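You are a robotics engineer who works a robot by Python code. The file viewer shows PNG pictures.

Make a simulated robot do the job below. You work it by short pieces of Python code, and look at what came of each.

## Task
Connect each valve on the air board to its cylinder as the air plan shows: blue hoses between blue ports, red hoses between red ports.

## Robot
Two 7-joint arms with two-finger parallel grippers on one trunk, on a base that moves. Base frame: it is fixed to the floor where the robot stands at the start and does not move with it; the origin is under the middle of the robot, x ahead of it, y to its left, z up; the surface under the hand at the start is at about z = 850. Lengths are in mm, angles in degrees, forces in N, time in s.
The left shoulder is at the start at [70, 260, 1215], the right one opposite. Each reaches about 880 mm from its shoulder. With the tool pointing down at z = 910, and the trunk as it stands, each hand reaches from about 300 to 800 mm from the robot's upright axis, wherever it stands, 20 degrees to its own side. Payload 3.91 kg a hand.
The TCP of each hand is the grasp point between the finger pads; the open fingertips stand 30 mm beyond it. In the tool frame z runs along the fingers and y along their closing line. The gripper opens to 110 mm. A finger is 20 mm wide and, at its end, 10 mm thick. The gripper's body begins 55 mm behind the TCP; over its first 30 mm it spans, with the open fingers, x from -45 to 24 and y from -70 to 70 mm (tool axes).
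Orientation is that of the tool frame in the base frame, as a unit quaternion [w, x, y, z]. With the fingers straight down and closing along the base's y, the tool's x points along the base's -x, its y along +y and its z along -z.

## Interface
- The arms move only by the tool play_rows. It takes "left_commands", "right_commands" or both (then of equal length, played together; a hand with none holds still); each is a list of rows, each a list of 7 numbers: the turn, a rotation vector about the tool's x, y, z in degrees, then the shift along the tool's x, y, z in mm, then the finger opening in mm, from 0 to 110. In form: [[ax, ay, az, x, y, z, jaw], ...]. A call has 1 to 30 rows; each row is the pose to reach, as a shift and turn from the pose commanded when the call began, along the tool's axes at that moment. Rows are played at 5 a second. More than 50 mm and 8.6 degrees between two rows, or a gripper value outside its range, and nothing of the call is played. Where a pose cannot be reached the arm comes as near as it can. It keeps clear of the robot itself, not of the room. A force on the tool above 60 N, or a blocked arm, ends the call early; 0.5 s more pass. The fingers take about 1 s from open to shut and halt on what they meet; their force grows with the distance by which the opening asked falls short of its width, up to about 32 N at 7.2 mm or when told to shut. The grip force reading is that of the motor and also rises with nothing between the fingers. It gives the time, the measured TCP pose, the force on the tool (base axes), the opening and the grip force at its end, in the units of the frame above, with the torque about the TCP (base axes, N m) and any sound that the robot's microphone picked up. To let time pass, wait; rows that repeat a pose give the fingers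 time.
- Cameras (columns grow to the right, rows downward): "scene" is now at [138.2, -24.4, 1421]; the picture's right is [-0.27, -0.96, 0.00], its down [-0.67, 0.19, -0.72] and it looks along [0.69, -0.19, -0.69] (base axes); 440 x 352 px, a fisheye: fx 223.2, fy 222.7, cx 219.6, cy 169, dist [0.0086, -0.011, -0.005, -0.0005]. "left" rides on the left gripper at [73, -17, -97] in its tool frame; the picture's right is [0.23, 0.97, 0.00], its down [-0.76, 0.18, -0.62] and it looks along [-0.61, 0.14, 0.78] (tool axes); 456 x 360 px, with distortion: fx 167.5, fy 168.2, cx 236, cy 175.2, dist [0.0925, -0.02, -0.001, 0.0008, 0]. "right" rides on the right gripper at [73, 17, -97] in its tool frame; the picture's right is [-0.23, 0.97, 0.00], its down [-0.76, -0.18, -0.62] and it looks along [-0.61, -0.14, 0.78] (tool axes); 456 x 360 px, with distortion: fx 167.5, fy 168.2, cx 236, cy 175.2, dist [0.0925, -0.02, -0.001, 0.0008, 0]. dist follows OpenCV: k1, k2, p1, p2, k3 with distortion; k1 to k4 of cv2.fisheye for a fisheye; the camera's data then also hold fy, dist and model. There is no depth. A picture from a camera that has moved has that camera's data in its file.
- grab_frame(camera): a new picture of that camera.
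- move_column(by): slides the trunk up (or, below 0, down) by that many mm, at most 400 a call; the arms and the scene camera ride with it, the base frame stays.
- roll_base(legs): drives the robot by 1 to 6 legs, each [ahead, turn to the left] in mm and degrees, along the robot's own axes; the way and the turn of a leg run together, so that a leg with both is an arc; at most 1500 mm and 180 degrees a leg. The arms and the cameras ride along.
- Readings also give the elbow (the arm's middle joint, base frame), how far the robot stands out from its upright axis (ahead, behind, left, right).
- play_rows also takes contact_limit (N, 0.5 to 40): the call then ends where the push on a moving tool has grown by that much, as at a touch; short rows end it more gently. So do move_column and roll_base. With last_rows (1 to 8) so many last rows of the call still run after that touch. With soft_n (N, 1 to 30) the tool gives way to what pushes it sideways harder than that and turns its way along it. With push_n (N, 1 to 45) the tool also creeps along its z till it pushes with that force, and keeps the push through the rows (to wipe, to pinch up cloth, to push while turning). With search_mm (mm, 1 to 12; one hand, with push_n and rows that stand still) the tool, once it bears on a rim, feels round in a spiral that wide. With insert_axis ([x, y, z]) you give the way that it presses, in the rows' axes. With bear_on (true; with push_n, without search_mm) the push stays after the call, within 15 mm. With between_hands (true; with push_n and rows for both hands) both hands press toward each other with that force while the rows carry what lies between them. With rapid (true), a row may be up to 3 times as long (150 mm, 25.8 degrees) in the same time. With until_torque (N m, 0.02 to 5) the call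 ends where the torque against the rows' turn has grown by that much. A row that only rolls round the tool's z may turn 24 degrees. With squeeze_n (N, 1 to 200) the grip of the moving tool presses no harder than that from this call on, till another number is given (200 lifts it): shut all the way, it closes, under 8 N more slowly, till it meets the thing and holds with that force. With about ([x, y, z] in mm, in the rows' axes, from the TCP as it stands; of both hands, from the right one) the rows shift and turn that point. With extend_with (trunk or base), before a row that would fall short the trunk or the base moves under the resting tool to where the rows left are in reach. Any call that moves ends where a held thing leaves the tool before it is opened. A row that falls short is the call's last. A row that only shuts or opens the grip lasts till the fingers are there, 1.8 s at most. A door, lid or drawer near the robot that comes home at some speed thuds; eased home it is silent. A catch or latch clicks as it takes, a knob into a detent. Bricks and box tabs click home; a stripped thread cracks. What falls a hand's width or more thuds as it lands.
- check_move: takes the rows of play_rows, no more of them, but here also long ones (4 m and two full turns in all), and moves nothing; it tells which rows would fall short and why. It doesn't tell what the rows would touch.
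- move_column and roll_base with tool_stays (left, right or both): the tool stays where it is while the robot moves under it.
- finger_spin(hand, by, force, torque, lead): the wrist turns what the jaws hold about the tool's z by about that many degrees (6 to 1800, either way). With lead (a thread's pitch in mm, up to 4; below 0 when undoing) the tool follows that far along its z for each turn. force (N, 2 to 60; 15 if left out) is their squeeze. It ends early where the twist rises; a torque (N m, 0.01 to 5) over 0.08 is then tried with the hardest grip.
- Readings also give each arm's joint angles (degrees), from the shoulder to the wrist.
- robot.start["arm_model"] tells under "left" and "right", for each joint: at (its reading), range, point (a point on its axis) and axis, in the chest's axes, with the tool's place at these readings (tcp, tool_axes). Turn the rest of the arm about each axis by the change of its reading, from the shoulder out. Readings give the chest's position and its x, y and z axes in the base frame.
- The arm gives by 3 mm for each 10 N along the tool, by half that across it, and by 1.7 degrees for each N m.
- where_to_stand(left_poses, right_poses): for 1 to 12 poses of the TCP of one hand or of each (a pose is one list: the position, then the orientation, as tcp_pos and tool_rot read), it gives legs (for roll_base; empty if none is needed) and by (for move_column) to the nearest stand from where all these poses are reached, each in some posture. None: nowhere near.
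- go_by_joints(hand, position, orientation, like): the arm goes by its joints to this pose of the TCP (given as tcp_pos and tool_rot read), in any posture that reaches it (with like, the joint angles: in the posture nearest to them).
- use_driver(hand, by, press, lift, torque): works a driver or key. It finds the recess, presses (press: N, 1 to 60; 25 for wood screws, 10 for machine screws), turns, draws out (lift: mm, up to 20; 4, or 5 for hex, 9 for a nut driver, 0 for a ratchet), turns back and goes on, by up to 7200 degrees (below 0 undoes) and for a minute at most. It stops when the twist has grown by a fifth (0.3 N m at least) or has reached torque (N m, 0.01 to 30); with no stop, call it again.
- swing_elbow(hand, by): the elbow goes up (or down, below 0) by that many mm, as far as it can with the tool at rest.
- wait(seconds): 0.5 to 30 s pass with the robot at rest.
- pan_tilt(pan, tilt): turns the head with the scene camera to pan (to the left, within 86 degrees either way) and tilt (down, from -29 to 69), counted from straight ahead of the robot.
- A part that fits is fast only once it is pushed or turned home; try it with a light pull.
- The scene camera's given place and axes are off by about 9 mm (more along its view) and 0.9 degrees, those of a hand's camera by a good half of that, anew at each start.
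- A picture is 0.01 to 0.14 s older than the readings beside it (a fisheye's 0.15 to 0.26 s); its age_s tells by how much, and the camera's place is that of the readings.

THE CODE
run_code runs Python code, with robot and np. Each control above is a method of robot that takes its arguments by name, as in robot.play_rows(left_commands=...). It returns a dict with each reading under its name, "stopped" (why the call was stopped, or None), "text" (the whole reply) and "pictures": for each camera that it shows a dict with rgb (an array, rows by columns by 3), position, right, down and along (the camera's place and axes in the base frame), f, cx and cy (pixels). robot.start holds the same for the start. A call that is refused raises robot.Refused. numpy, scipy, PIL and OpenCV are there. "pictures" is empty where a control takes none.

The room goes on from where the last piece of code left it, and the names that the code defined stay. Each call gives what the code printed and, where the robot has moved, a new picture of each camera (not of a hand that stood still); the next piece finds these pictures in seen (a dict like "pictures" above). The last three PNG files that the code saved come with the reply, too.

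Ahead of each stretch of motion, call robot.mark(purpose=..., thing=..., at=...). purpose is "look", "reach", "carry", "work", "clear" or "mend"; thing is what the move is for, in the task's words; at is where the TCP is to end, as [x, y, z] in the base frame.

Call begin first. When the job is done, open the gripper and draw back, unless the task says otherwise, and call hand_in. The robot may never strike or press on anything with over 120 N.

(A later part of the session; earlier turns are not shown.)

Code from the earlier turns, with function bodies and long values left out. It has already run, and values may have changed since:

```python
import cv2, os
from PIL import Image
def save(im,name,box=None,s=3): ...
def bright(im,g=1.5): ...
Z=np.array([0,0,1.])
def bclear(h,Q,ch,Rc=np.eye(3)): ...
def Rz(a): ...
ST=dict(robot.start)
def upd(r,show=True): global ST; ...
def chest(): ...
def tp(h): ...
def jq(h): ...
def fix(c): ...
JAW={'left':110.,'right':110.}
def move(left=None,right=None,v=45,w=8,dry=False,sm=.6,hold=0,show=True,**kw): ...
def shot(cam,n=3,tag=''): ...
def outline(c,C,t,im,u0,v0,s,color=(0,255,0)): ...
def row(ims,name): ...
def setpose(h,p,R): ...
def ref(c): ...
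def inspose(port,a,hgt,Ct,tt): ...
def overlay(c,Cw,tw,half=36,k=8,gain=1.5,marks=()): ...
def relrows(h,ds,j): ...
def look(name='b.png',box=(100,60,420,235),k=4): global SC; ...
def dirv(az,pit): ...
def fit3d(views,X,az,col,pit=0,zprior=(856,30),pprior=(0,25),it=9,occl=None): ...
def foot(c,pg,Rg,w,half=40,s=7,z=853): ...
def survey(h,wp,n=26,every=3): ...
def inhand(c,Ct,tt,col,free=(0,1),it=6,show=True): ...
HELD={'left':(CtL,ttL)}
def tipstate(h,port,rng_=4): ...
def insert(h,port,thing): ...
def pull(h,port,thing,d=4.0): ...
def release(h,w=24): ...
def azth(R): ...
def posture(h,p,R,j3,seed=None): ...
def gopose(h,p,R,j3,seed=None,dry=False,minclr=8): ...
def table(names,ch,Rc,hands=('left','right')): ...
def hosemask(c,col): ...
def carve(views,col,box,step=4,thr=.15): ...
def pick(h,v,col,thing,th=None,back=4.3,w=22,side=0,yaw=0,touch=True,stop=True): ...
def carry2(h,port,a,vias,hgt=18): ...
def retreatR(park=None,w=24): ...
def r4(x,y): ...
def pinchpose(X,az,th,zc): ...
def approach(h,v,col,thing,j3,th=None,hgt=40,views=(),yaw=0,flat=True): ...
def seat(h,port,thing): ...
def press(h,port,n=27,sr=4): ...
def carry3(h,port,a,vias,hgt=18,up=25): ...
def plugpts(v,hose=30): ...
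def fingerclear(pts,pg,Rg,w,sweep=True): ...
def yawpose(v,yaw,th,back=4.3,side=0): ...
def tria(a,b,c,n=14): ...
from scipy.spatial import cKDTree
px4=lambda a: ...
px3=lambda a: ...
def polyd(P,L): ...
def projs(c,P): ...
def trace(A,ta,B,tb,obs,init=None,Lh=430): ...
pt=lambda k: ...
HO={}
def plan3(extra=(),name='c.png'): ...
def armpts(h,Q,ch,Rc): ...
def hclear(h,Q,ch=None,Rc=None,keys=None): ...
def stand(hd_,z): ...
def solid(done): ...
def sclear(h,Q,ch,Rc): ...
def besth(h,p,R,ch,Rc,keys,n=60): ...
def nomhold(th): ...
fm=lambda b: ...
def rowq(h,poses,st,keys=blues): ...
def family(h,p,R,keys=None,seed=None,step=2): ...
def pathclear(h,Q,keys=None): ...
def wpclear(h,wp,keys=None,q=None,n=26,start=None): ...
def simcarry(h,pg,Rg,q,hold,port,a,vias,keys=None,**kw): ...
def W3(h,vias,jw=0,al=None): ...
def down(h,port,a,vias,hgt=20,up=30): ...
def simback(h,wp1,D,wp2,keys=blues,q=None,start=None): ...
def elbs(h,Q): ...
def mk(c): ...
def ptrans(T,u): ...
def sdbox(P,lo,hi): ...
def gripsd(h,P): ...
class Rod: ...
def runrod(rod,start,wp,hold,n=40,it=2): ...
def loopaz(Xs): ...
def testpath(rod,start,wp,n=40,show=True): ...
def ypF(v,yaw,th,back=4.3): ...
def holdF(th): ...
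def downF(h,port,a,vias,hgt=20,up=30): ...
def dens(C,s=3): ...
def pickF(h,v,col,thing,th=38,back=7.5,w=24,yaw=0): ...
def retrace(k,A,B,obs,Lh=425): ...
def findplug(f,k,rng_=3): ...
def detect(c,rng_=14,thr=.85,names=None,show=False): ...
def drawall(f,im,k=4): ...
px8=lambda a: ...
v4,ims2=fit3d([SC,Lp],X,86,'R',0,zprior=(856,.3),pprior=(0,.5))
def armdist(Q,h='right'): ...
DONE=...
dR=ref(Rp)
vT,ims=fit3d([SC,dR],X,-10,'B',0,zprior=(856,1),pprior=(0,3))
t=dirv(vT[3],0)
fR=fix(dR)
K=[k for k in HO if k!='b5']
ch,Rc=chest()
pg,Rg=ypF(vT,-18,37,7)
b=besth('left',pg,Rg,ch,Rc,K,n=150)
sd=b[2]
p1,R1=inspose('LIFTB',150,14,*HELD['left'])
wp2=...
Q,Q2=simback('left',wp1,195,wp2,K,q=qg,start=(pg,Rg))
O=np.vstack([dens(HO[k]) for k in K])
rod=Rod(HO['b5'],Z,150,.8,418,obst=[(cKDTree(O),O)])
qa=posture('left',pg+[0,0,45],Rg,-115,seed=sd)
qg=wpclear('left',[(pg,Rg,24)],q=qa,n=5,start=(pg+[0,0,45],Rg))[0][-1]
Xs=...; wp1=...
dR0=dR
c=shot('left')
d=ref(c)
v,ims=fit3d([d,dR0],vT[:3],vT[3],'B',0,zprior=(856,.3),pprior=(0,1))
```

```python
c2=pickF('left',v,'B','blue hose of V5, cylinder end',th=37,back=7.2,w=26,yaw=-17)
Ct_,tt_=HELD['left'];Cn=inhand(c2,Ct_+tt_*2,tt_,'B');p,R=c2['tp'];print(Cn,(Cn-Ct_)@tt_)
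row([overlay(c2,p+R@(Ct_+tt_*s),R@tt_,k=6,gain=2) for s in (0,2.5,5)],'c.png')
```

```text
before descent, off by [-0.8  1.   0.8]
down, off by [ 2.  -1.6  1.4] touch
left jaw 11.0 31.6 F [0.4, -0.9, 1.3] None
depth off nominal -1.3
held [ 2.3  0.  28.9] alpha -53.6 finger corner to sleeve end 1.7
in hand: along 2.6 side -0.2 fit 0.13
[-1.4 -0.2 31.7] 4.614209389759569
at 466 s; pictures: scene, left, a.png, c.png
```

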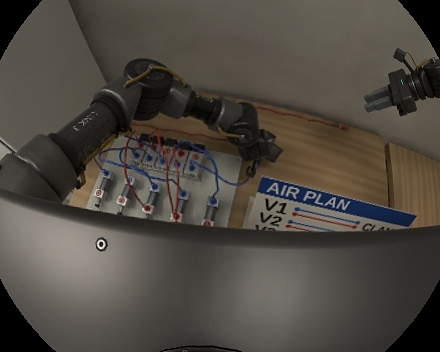

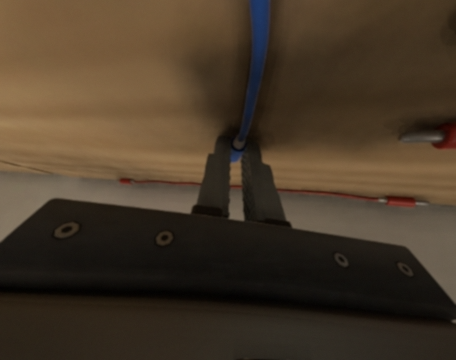

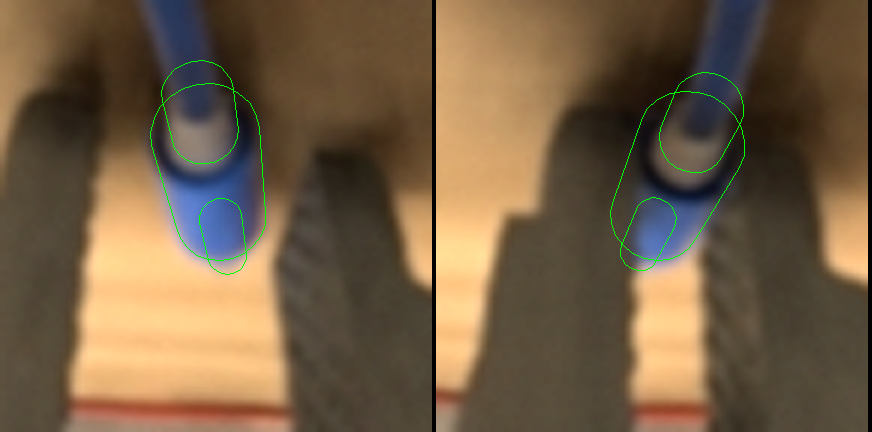

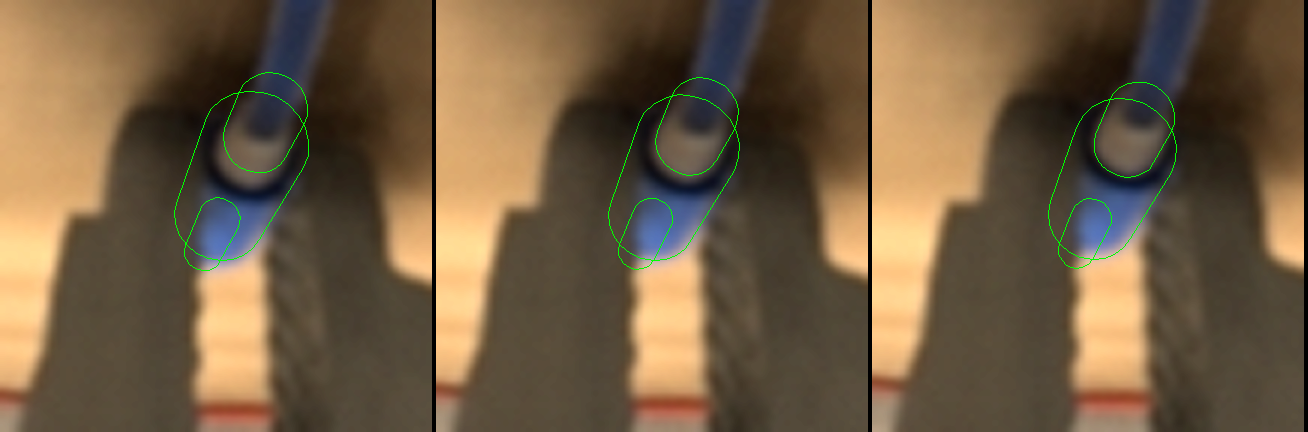

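```python
HELD['left']=(Ct_+tt_*3.5,tt_);p,R=tp('left')
wp1=[(p+[0,0,30],R,0)]+W3('left',[(760,-150,1020,-40,36,175),(740,-80,1150,-50,30,130),(700,30,1185,-58,30,60),(662,115,1168,-60,32,0)])
p1,R1=inspose('LIFTB',150,14,*HELD['left'])
wp2=W3('left',[(468,210,1160,-48,32,0),(462,285,1110,-38,40,0),(470,285,1020,-32,50,0)])+[(p1+[-14,8,22],R1,0),(p1,R1,0)]
Q,Q2=simback('left',wp1,188,wp2,K)
assert bclear('left',Q,*chest())[0][:,1].min()>20
sv=ST['chest position'];ST['chest position']=list(np.array(sv)-[188,18,0]);print('right arm after step',bclear('right',jq('right')[None],*chest())[0].round());ST['chest position']=sv
robot.mark(purpose='carry',thing='blue hose of V5 to LIFT',at=list(p1))
r=move(left=wp1)
if not r['stopped'] and ST['left_gripper_width']>9:
    r=upd(robot.roll_base(legs=[[-185,0]]),True)
look('b.png',(60,0,440,260),4)
```

```text
ok  clr [100.  64. 149. 165.] so 63 jm [50. 16. 25. 10. 38. 73. 40.] {'b3': (101, 0), 'b1': (114, 0), 'b2': (116, 0), 'b4': (43, 0), 'r2': (82, 0), 'r4': (137, 0), 'r1': (104, 0)} of 26 q [ 120.   44. -122.  134.  -38.   -4.  -68.]
  crossing [88. 78. 73. 72. 75. 78. 77. 82.] hand at [ 475.   98. 1168.]
ok  clr [246. 141. 218. 454.] so 28 jm [47. 68.  9.  9. 42. 98. 65.] {'b3': (30, 25), 'b1': (35, 23), 'b2': (70, 4), 'b4': (130, 0), 'r2': (102, 0), 'r4': (165, 0), 'r1': (62, 25)} of 26 q [  74.   59. -136.  106.   25.  -15. -107.]
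right arm after step [[ 94. 945. 317. 411. 315.]]
left [ 663.2  115.6 1168. ] err [ 1.2  0.6 -0. ] [0.1 0.  0. ] q [ 119.   44. -122.  134.  -38.   -4.  -68.] elb [ 521.  446. 1476.] clr [252.  63. 218. 319. 266.] F [-0.4, -0.7, 0.6] w 11.0 31.9
t 472.6 stopped None chest z 1348.0 {"left joints allow a turn about the tool's z of": [100.0, -240.0]}
left [ 482.1   98.2 1167.8] q [ 120.   44. -122.  134.  -38.   -4.  -68.] elb [ 338.  428. 1476.] F [0.1, 0.1, -0.2] w 11.0 31.5
right [ 559.8 -408.8 1187.8] q [  92.   69.  -78.  112.  -73.   22. -113.] elb [ 333. -682. 1358.] F [-0.4, 0.7, -0.5] w 24.0 0.0
t 474.8 stopped None chest [52.9, -101.5, 1348.4] [49.4, -100.5, 4.6]
at 475 s; pictures: scene, right, left, b.png
```

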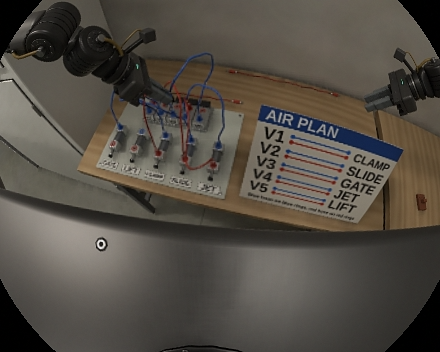

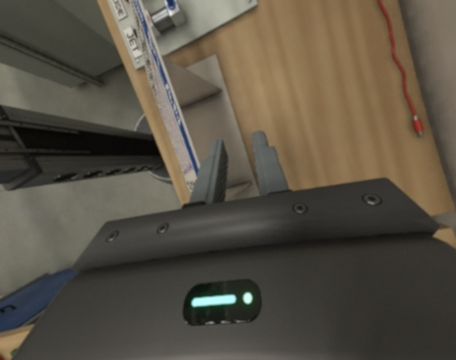

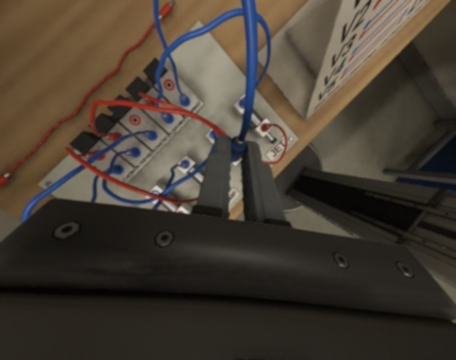

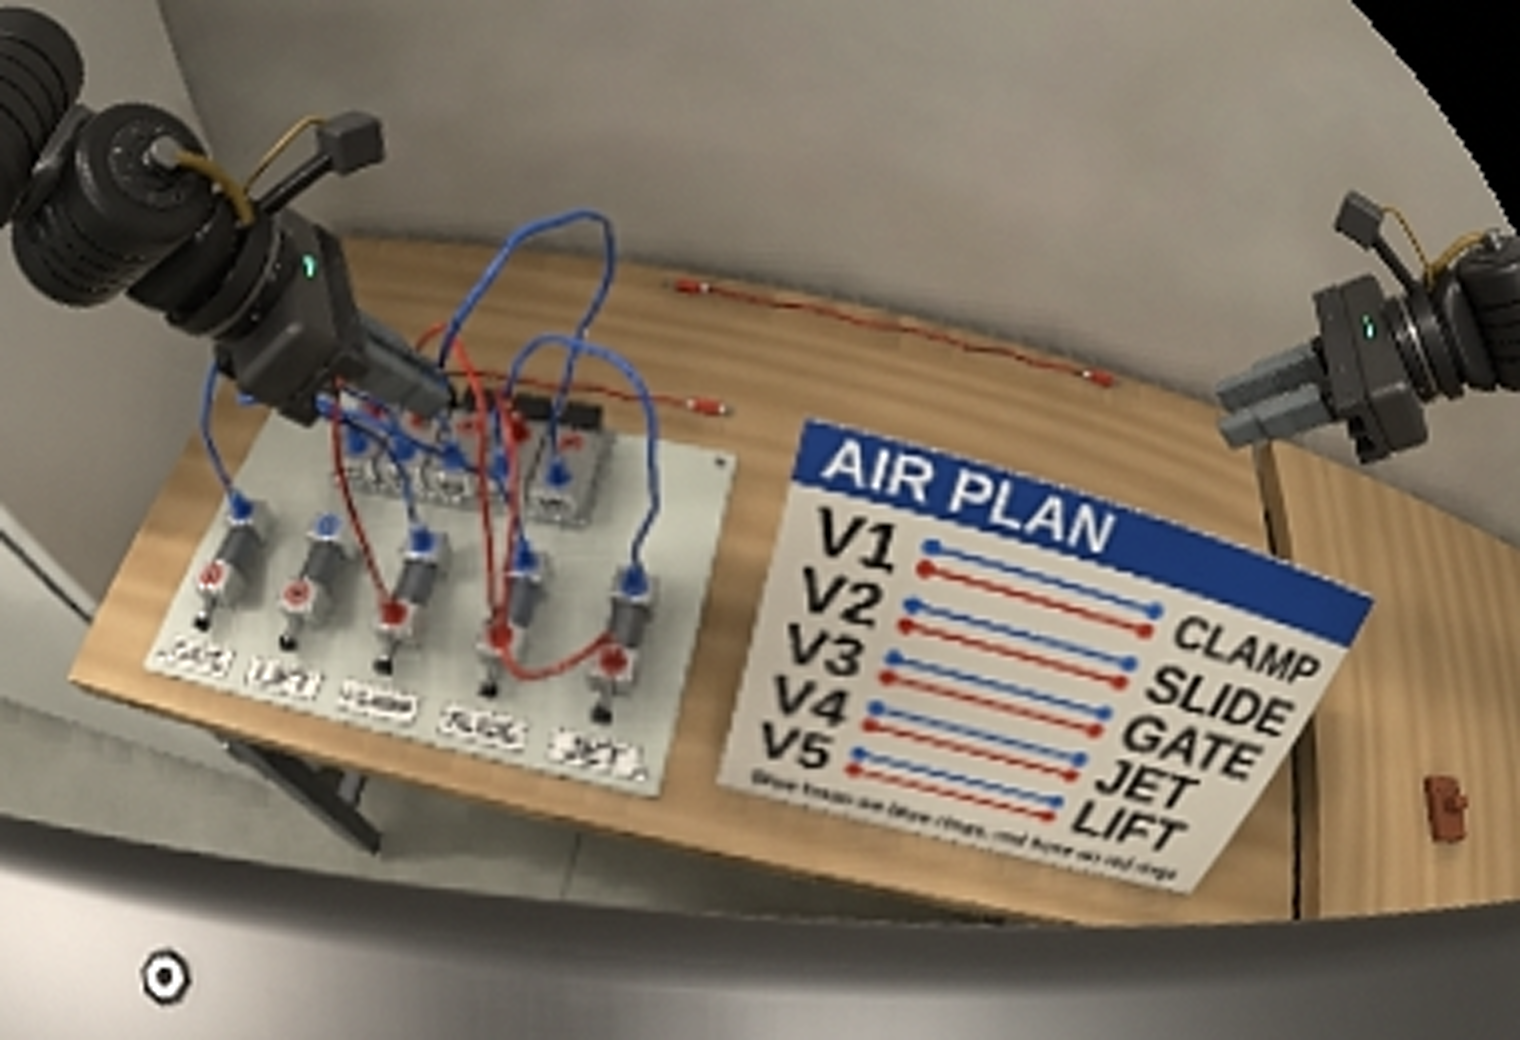

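```python
c=shot('left');detect(c,6);d=ref(c);print(list(c['det']),d['tp'][0]-tp('left')[0]);setpose('left',*d['tp'])
r=move(left=wp2[:2]+W3('left',[(472,283,1040,-32,50,0)]),v=32)
look('b.png',(80,50,230,190),8)
```

```text
['V3R', 'V5R'] [-0.5  0.8  0.3]
left [ 471.1  284.5 1040.9] err [-0.9  1.5  0.9] [0.2 0.1 0.1] q [  88.   80. -124.  127.   -7.  -16. -104.] elb [ 150.  539. 1330.] clr [370. 199. 277. 153. 507.] F [0.3, 0.2, 0.0] w 11.0 31.6
t 477.6 stopped None chest z 1349.3 {"left joints allow a turn about the tool's z of": [60.0, -270.0]}
at 478 s; pictures: scene, left, b.png
```

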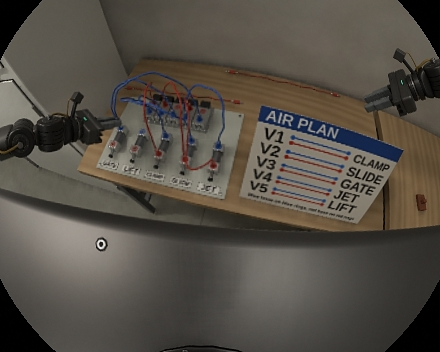

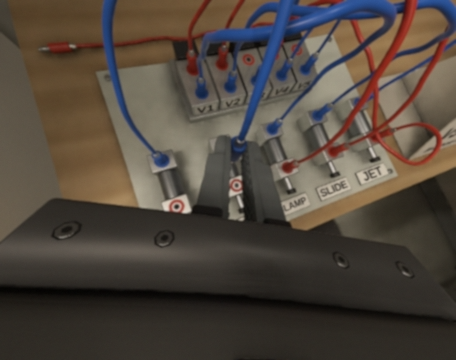

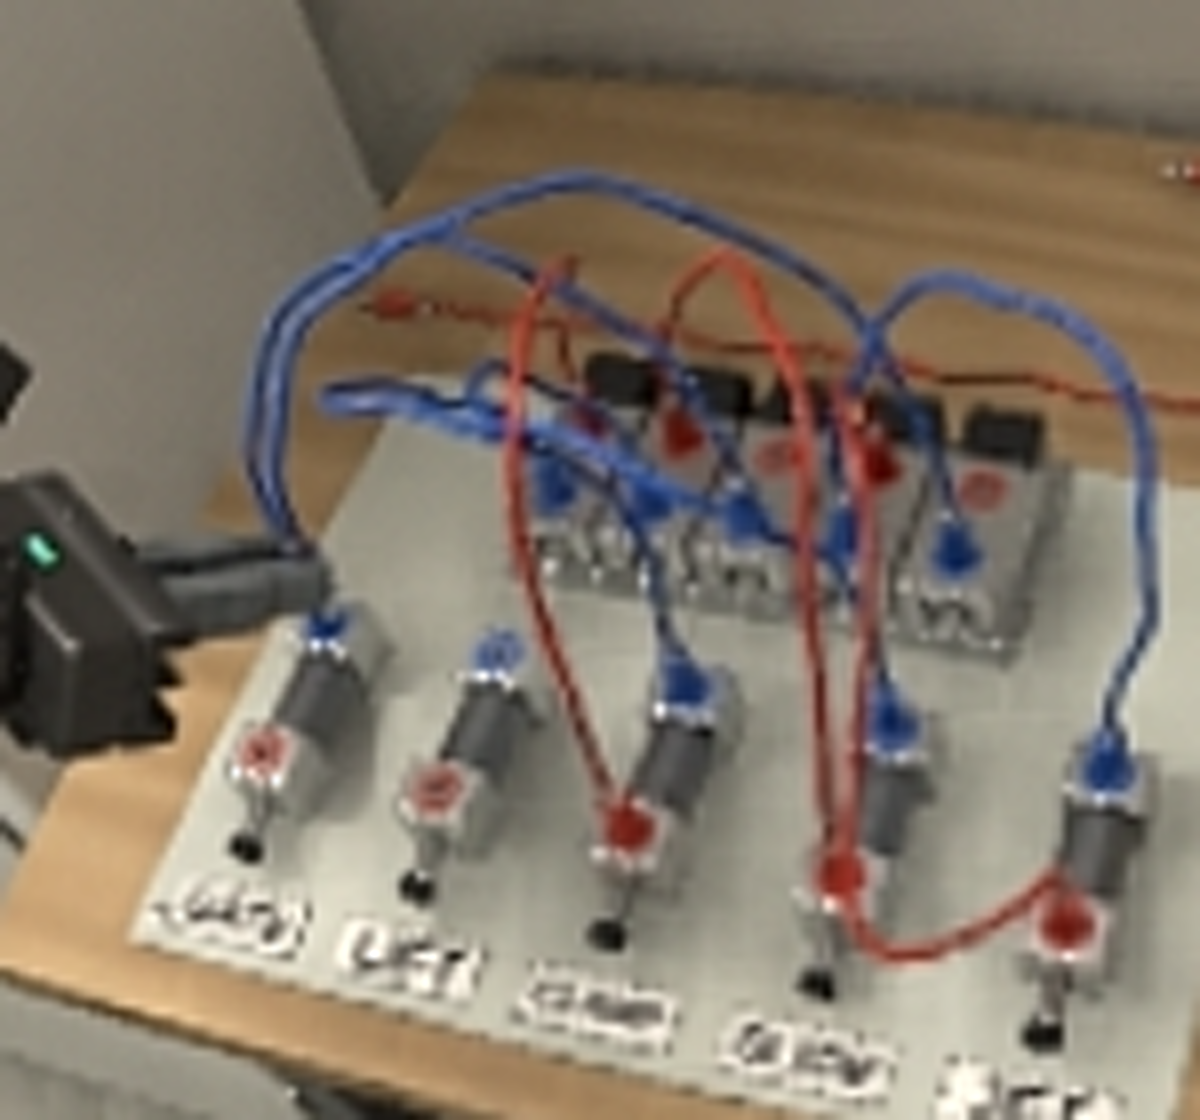

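```python
c=shot('left');detect(c,6);d=ref(c);print(list(c['det']),d['tp'][0]-tp('left')[0]);setpose('left',*d['tp'])
wp=[(p1+[-28,14,40],R1,0),(p1+[-6,3,12],R1,0),(p1,R1,0)];wpclear('left',wp,K,n=10)
r=move(left=wp,v=22)
e,im,c=tipstate('left','LIFTB',6);f=fix(ref(c));im=bright(cv2.resize(c['rgb'],None,fx=4,fy=4,interpolation=cv2.INTER_CUBIC),1.4)
drawall(f,im);p,R=ref(c)['tp'];outline(f,p+R@HELD['left'][0],R@HELD['left'][1],im,0,0,4);Image.fromarray(im[:960,300:1800]).save('a.png');look('b.png',(80,50,230,190),8)
```

```text
['GATER', 'LIFTR', 'V3R', 'V4B', 'SLIDEB', 'V2R', 'V1R', 'V5B'] [-1.3 -0.5  0.7]
ok  clr [338. 176. 278. 468.] so 55 jm [83. 67. 20. 18. 68. 98. 63.] {'b3': (36, 9), 'b1': (29, 9), 'b2': (79, 9), 'b4': (162, 9), 'r2': (133, 9), 'r4': (171, 9), 'r1': (61, 9)} of 10 q [  72.   65. -127.  112.   16.  -17. -108.]
left [517.9 259.7 951.4] err [ 1.4 -2.9 -2.9] [-0.2 -0.3  0.1] q [  70.   65. -124.  112.   16.  -17. -109.] elb [ 234.  509. 1270.] clr [335. 178. 299.  54. 469.] F [0.0, 0.3, -0.2] w 11.0 32.0
t 479.2 stopped None chest z 1349.3 {"left joints allow a turn about the tool's z of": [60.0, -280.0]}
tip-port [-0.3 -2.6 12.3] tilt [0.0, -0.0] marks ['V1B', 'V3B', 'V4B', 'CLAMPB', 'SLIDEB', 'JETB', 'V2R', 'SLIDER', 'CLAMPR', 'V5B']
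at 479 s; pictures: scene, left, a.png, b.png
```

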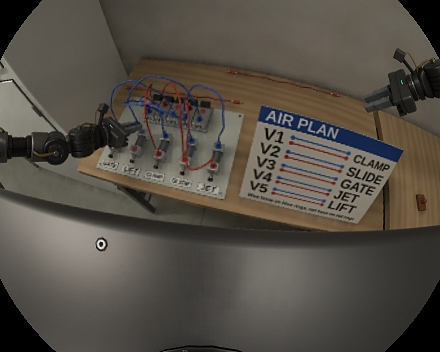

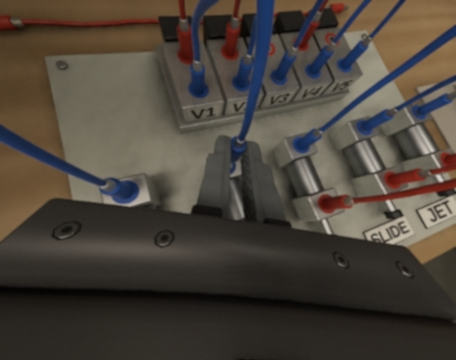

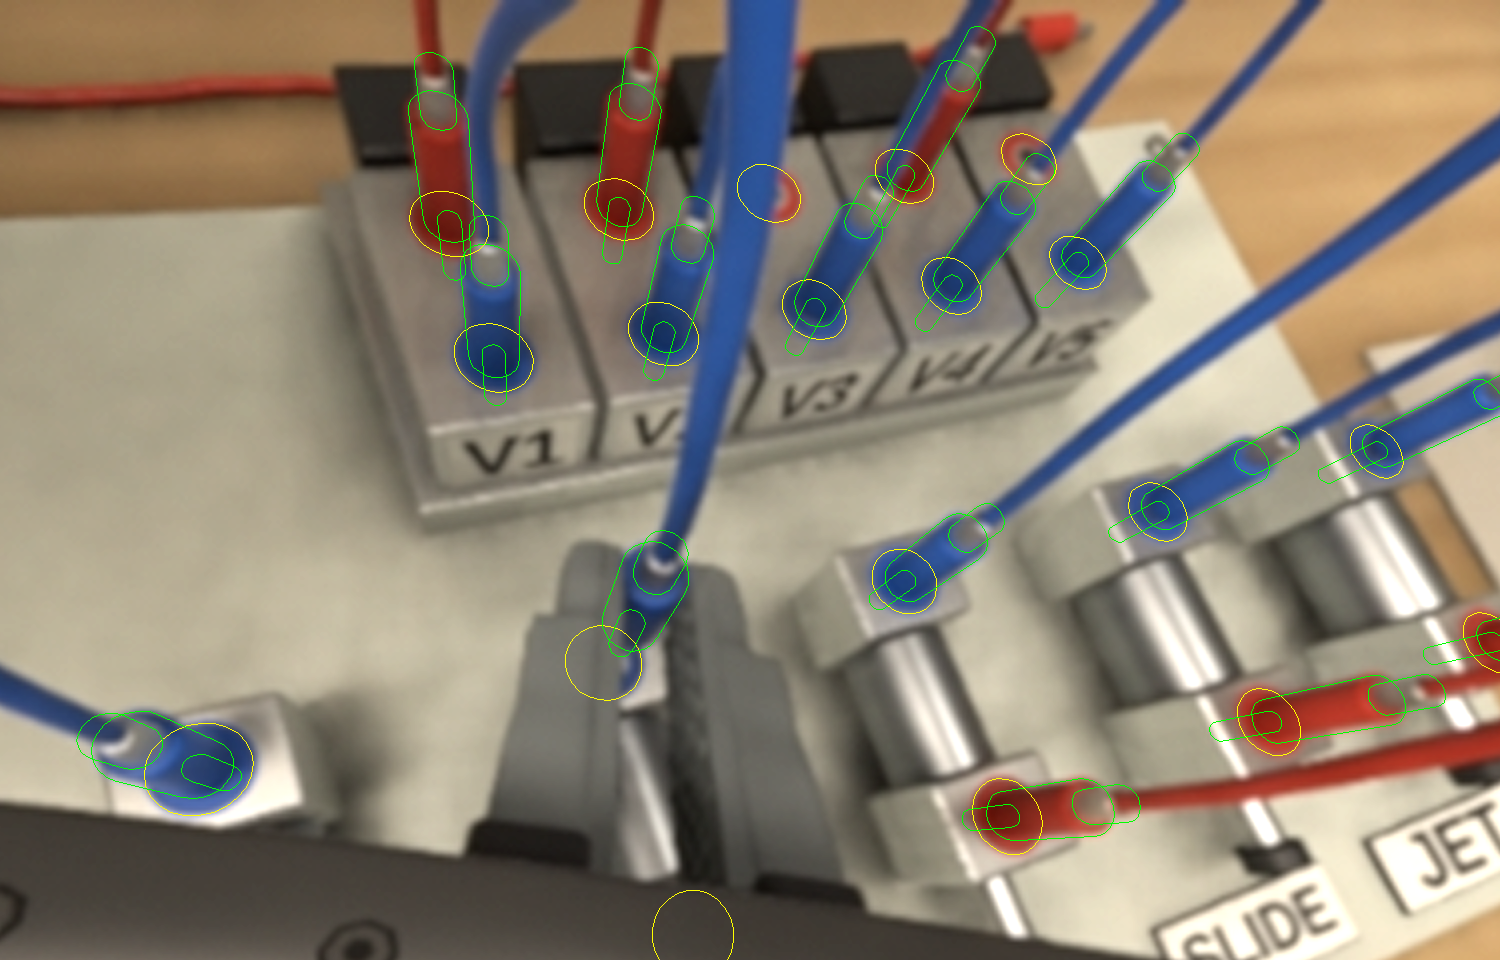

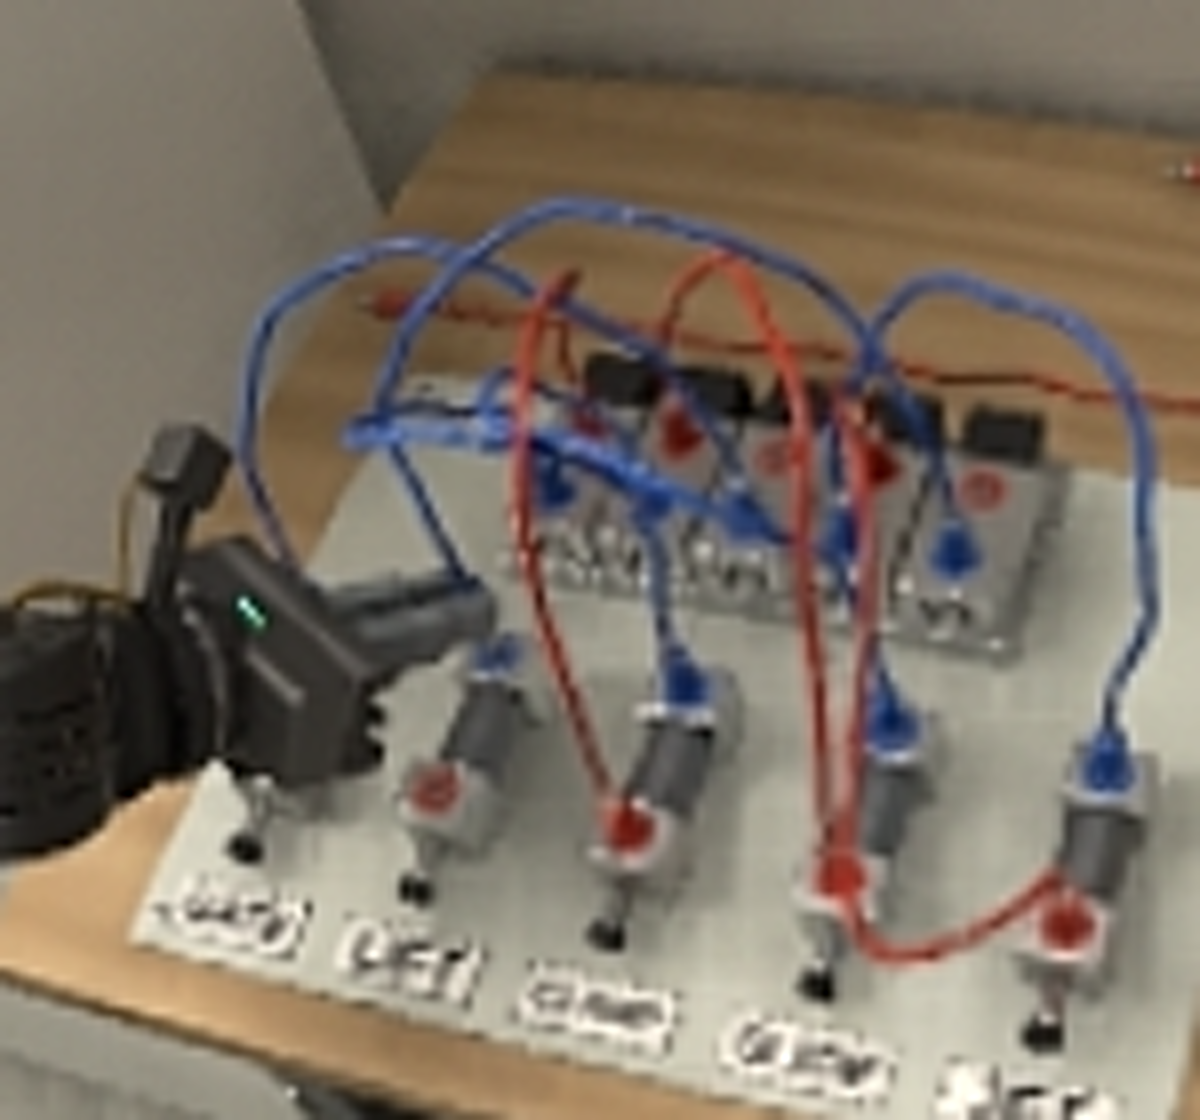

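```python
ok=seat('left','LIFTB','blue hose of V5')
```

```text
tip-port [-0.3 -2.5 12.3] tilt [0.0, -0.0] marks ['V1B', 'V3B', 'V4B', 'CLAMPB', 'SLIDEB', 'JETB', 'V2R', 'SLIDER', 'CLAMPR', 'V5B']
tip-port [1. 1. 4.] tilt [0.0, -0.0] marks ['V1B', 'V3B', 'V4B', 'SLIDEB', 'V2R', 'SLIDER', 'CLAMPR', 'V5B']
{'left_mean force': [-1.79, 1.47, 8.99], 'right_mean force': [-0.01, -0.01, 0.2], 'the left tool went since the first touch': [-1.2, 0.6, -11.6], 'heard': 'snap'} | stopped in row 3 (left hand): it sank and bears again, or is held from two sides; the commanded pose is now the measured one 484.8 [-1.6, -1.1, 3.8] 11.0
tip-port [  1.5  -0.7 -13.5] tilt [0.06, -0.04] marks ['V1B', 'V3B', 'V4B', 'CLAMPB', 'SLIDEB', 'JETB', 'V2R', 'CLAMPR', 'V5B']
pull [-1.73, -2.03, -3.06] [-1.9, -1.4, -2.7] None None
tip-port [  1.5  -0.7 -13.5] tilt [0.06, -0.04] marks ['V1B', 'V3B', 'V4B', 'CLAMPB', 'SLIDEB', 'V2R', 'CLAMPR', 'V5B']
CHECK
at 486 s; pictures: scene, left, a.png
```

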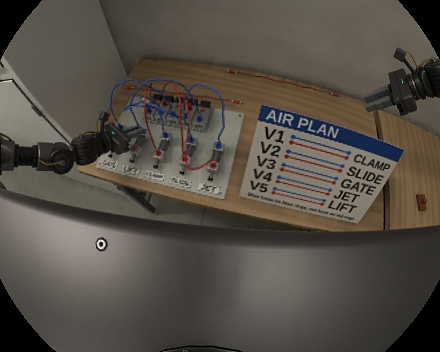

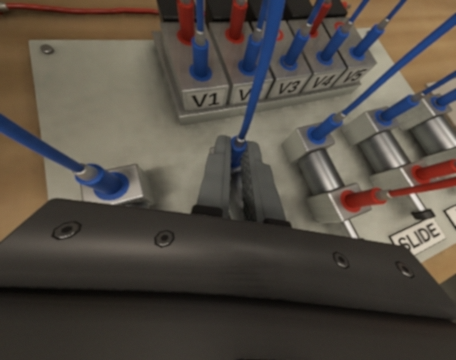

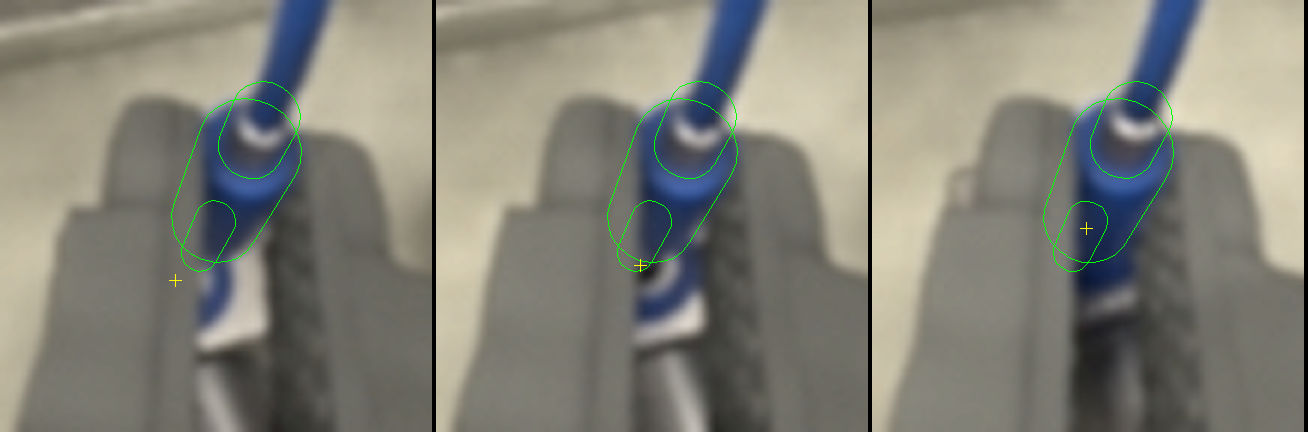

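```python
r,e,im=pull('left','LIFTB','blue hose of V5 in LIFT',d=2.0)
```

```text
pull [-1.28, -2.58, -7.97] [-1.7, -2.6, -9.4] None None
tip-port [  1.4  -0.5 -13.5] tilt [0.05, -0.03] marks ['V1B', 'V3B', 'V4B', 'CLAMPB', 'SLIDEB', 'V2R', 'CLAMPR', 'V5B']
at 487 s; pictures: scene
```

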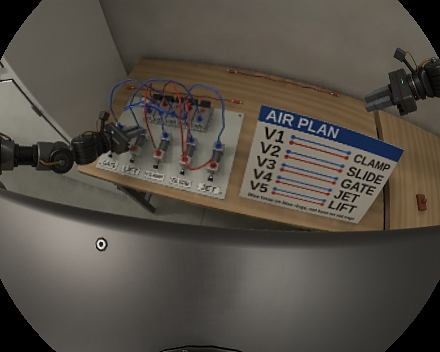

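```python
DONE+=['LIFTB'];SOL=cKDTree(solid(DONE))
HO['b5']=trace(pt('V5B'),Z,pt('LIFTB'),Z,[],init=[(615,85,1030),(605,125,1085),(575,185,1100),(545,235,1075),(535,255,1000)],Lh=420)
K=list(HO);ch,Rc=chest();FW=(np.array([240,-86,ch[2]]),Rc)
vR=np.array([753,-62,856,-90,0.]);vL=np.array([775,415,856,88,0.])
for th in (53,47,42): print('R1R',th,''.join(fm(besth('left',*yawpose(vR,yaw,th),*FW,K)) for yaw in (10,0,-10,-20)))
for th in (53,47,42): print('V5R',th,''.join(fm(besth('left',*inspose('V5R',a,-14,*nomhold(th)),*FW,K)) for a in (-120,-135,-150,-165)))
for th in (53,45,38): print('R1L',th,''.join(fm(besth('left',*yawpose(vL,yaw,th),*FW,K)) for yaw in (0,-10,-20,-30)))
for th in (53,45,38): print('LIFTR',th,''.join(fm(besth('left',*inspose('LIFTR',a,-14,*nomhold(th)),ch,Rc,K)) for a in (-65,-50,-35,-20)))
for th in (53,47): print('V3R right',th,''.join(fm(besth('right',*inspose('V3R',a,-14,*nomhold(th)),*FW,K)) for a in (120,135,150,165)))
for th in (60,53,47): print('R4L right',th,''.join(fm(besth('right',*yawpose(v4,yaw,th,1),*FW,K)) for yaw in (-30,-35,-40,-45)))
```

```text
len 420 top [ 574.  154. 1088.] err []
R1R 53   24   8 -17 |  15  28 -19 |  30  30  -4 |  29  42  14 |
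R1R 47    6  24  -9 |  30  28 -13 |  30  28  -2 |  29  58  13 |
R1R 42   30  33  -0 |   9  53  -6 |  30  53   1 |  30  68  14 |
V5R 53   30  -3  37 |  24   7  41 |  18  15  47 |  21  23  53 |
V5R 47   30  -4  30 |  30   6  38 |  24  15  45 |  18  23  52 |
V5R 42   30  -4  23 |  30   6  36 |  22  15  44 |  12  23  52 |
R1L 53    6  55  21 |   9  33  21 |  10   7  21 |  30  -7  12 |
R1L 45   11  70  33 |  12  47  33 |  16  29  33 |  24  21  33 |
R1L 38   14  82  43 |  16  65  43 |  20  52  43 |  25  47  43 |
LIFTR 53   30  40  55 |  30  53  72 |  27  65  73 |  22  56  79 |
LIFTR 45   30  40  51 |  30  57  61 |  28  67  64 |  23  67  67 |
LIFTR 38   30  41  47 |  30  61  47 |  30  68  47 |  24  70  47 |
V3R right 53   14  -1  39 |   6  10  44 |      .      |      .      |
V3R right 47   16   1  35 |   7  10  41 |      .      |      .      |
R4L right 60    5 224   9 |   9 217   9 |  14 210   9 |  18 204   9 |
R4L right 53    3 223  21 |   7 216  21 |  11 211  21 |  15 204  21 |
R4L right 47    1 222  30 |   5 217  30 |   9 210  30 |  13 204  30 |
at 487 s; pictures: none, as the robot has not moved
```

```python
HO['r5']=trace(pt('V5R'),Z,pt('LIFTR'),Z,[],init=[(648,70,1020),(615,115,1075),(555,180,1085),(495,240,1060),(470,255,990)],Lh=420)
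def det(b,keys): return '      .     |' if b is None else '%3.0f %3.0f%s |'%(b[0],b[1].min(),keys[int(b[1].argmin())])
K5=list(HO)
for hd_ in (5,18,26):
    st=(FW[0],Rz(hd_))
    for th in (53,45):
        print(hd_,th,'L',''.join(det(besth('left',*inspose('V3R',a,-14,*nomhold(th)),*st,K5),K5) for a in (-135,-150,-165,180)),' R',''.join(det(besth('right',*inspose('V3R',a,-14,*nomhold(th)),*st,K5),K5) for a in (135,150,165,180)))
for hd_ in (5,18):
    print(hd_,'V5R right',''.join(det(besth('right',*inspose('V5R',a,-14,*nomhold(53)),FW[0],Rz(hd_),K),K) for a in (105,120,135,150)))
HO.pop('r5');
```

```text
len 420 top [ 559.  154. 1064.] err []
5 53 L  25 -18r1 | 22  -8r1 | 18   9r1 | 13  21r2 |  R   6  -3r5 |      .     |      .     |      .     |
5 45 L  24 -18r1 | 17  -0r1 | 11  19r1 |  5  29r2 |  R   8  -0r5 |      .     |      .     |      .     |
18 53 L  23 -18r1 | 17  -8r1 |  6   9r1 |      .     |  R  27  -3r5 | 19  13r5 |  9  25r4 |      .     |
18 45 L  20 -18r1 |      .     |      .     |      .     |  R  29  -0r5 | 14  19r5 |  8  26r4 |      .     |
26 53 L  16 -18r1 |      .     |      .     |      .     |  R  30  -3r5 | 23  13r5 | 24  25r4 | 12  21r2 |
26 45 L       .     |      .     |      .     |      .     |  R  22  -0r5 | 30  19r5 | 23  26r4 |  8  29r2 |
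5 V5R right  30  27b5 | 30  31b5 | 24  34b5 | 15  35b5 |
18 V5R right  30  27b5 | 30  31b5 | 30  33b5 | 30  36b5 |
at 487 s; pictures: none, as the robot has not moved
```

```python
p,R=tp('left')
for fin in ((600,120,1195,-85,40,0),(605,90,1195,-95,40,0)):
    wp=[(p-R[:,2]*45,R,24)]+W3('left',[(455,295,1030,-36,50,0),(445,270,1165,-48,38,0),(530,190,1198,-68,38,0),fin],24)
    Q,Ps=wpclear('left',wp);print('   left after drive',bclear('left',Q[-1:],*FW)[0].round());elbs('left',Q)
```

```text
ok  clr [283. 119. 267. 304.] so 35 jm [64. 62. 26. 11. 31. 84. 58.] {'b3': (40, 0), 'b1': (51, 0), 'b2': (89, 18), 'b4': (105, 25), 'r2': (99, 25), 'r4': (172, 25), 'r1': (71, 0), 'b5': (10, 0)} of 26 q [ 104.   42. -102.   96.  -50.   31. -114.]
   left after drive [[366.  70. 267. 325. 116.]]
   elbows [(156, 538, 1363, 192), (212, 524, 1383, 171), (273, 497, 1399, 145), (329, 459, 1407, 121), (371, 419, 1411, 123)]
ok  clr [265. 120. 253. 286.] so 35 jm [64. 58. 26. 11. 32. 77. 50.] {'b3': (41, 0), 'b1': (51, 0), 'b2': (89, 16), 'b4': (90, 25), 'r2': (99, 23), 'r4': (169, 25), 'r1': (71, 0), 'b5': (11, 0)} of 26 q [ 104.   35. -104.   90.  -51.   38. -122.]
   left after drive [[360. 103. 253. 325.  99.]]
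   elbows [(181, 533, 1373, 185), (249, 509, 1394, 154), (308, 474, 1406, 128), (360, 431, 1412, 120), (398, 385, 1419, 141)]
at 487 s; pictures: none, as the robot has not moved
```

```python
wp=[(p-R[:,2]*45,R,24)]+W3('left',[(455,295,1030,-36,50,0),(445,270,1165,-48,38,0),(530,190,1198,-68,38,0),(600,100,1195,-92,40,0)],24)
robot.mark(purpose='clear',thing='blue hose in LIFT',at=list(wp[1][0]))
upd(robot.play_rows(left_commands=relrows('left',[(0,0,-4)],0)+relrows('left',[(0,0,-4)],24)*2),False);JAW['left']=24
p,R=tp('left');wp[0]=(p-R[:,2]*45,R,24);r=move(left=wp)
look('a.png',(100,60,230,200),8);SCb=SC
pg,Rg=yawpose(vR,-22,48,back=3)
robot.mark(purpose='reach',thing='red hose for V5, valve end',at=list(pg))
r=upd(robot.roll_base(legs=[[189,0]]),True)
look('b.png',(60,0,440,260),4);Lp=shot('left');detect(Lp,6);dL=ref(Lp);Rp=shot('right');detect(Rp,6);dR=ref(Rp);save(bright(Lp['rgb'],1.4),'c.png',None,3)
```

```text
left [ 599.7   98.  1192.3] err [-0.3 -2.  -2.7] [0.2 0.3 0.1] q [ 103.   38. -102.   92.  -51.   34. -119.] elb [ 388.  396. 1414.] clr [268. 133. 258. 326. 295.] F [0.3, 0.1, -0.9] w 23.8 0.0
t 490.6 stopped None chest z 1348.3 {"left joints allow a turn about the tool's z of": [60.0, -300.0]}
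left [ 788.6  116.6 1192.7] q [ 103.   38. -102.   92.  -51.   35. -120.] elb [ 578.  416. 1415.] F [-0.1, 0.6, 0.7] w 23.8 0.1
right [ 748.5 -390.  1189.3] q [  92.   69.  -77.  112.  -73.   21. -113.] elb [ 527. -664. 1360.] F [0.0, -0.7, 0.5] w 24.0 0.0
t 492.9 stopped None chest [238.6, -83.9, 1348.9] [235.9, -85.2, 4.9]
at 493 s; pictures: scene, right, left, a.png, b.png, c.png
```

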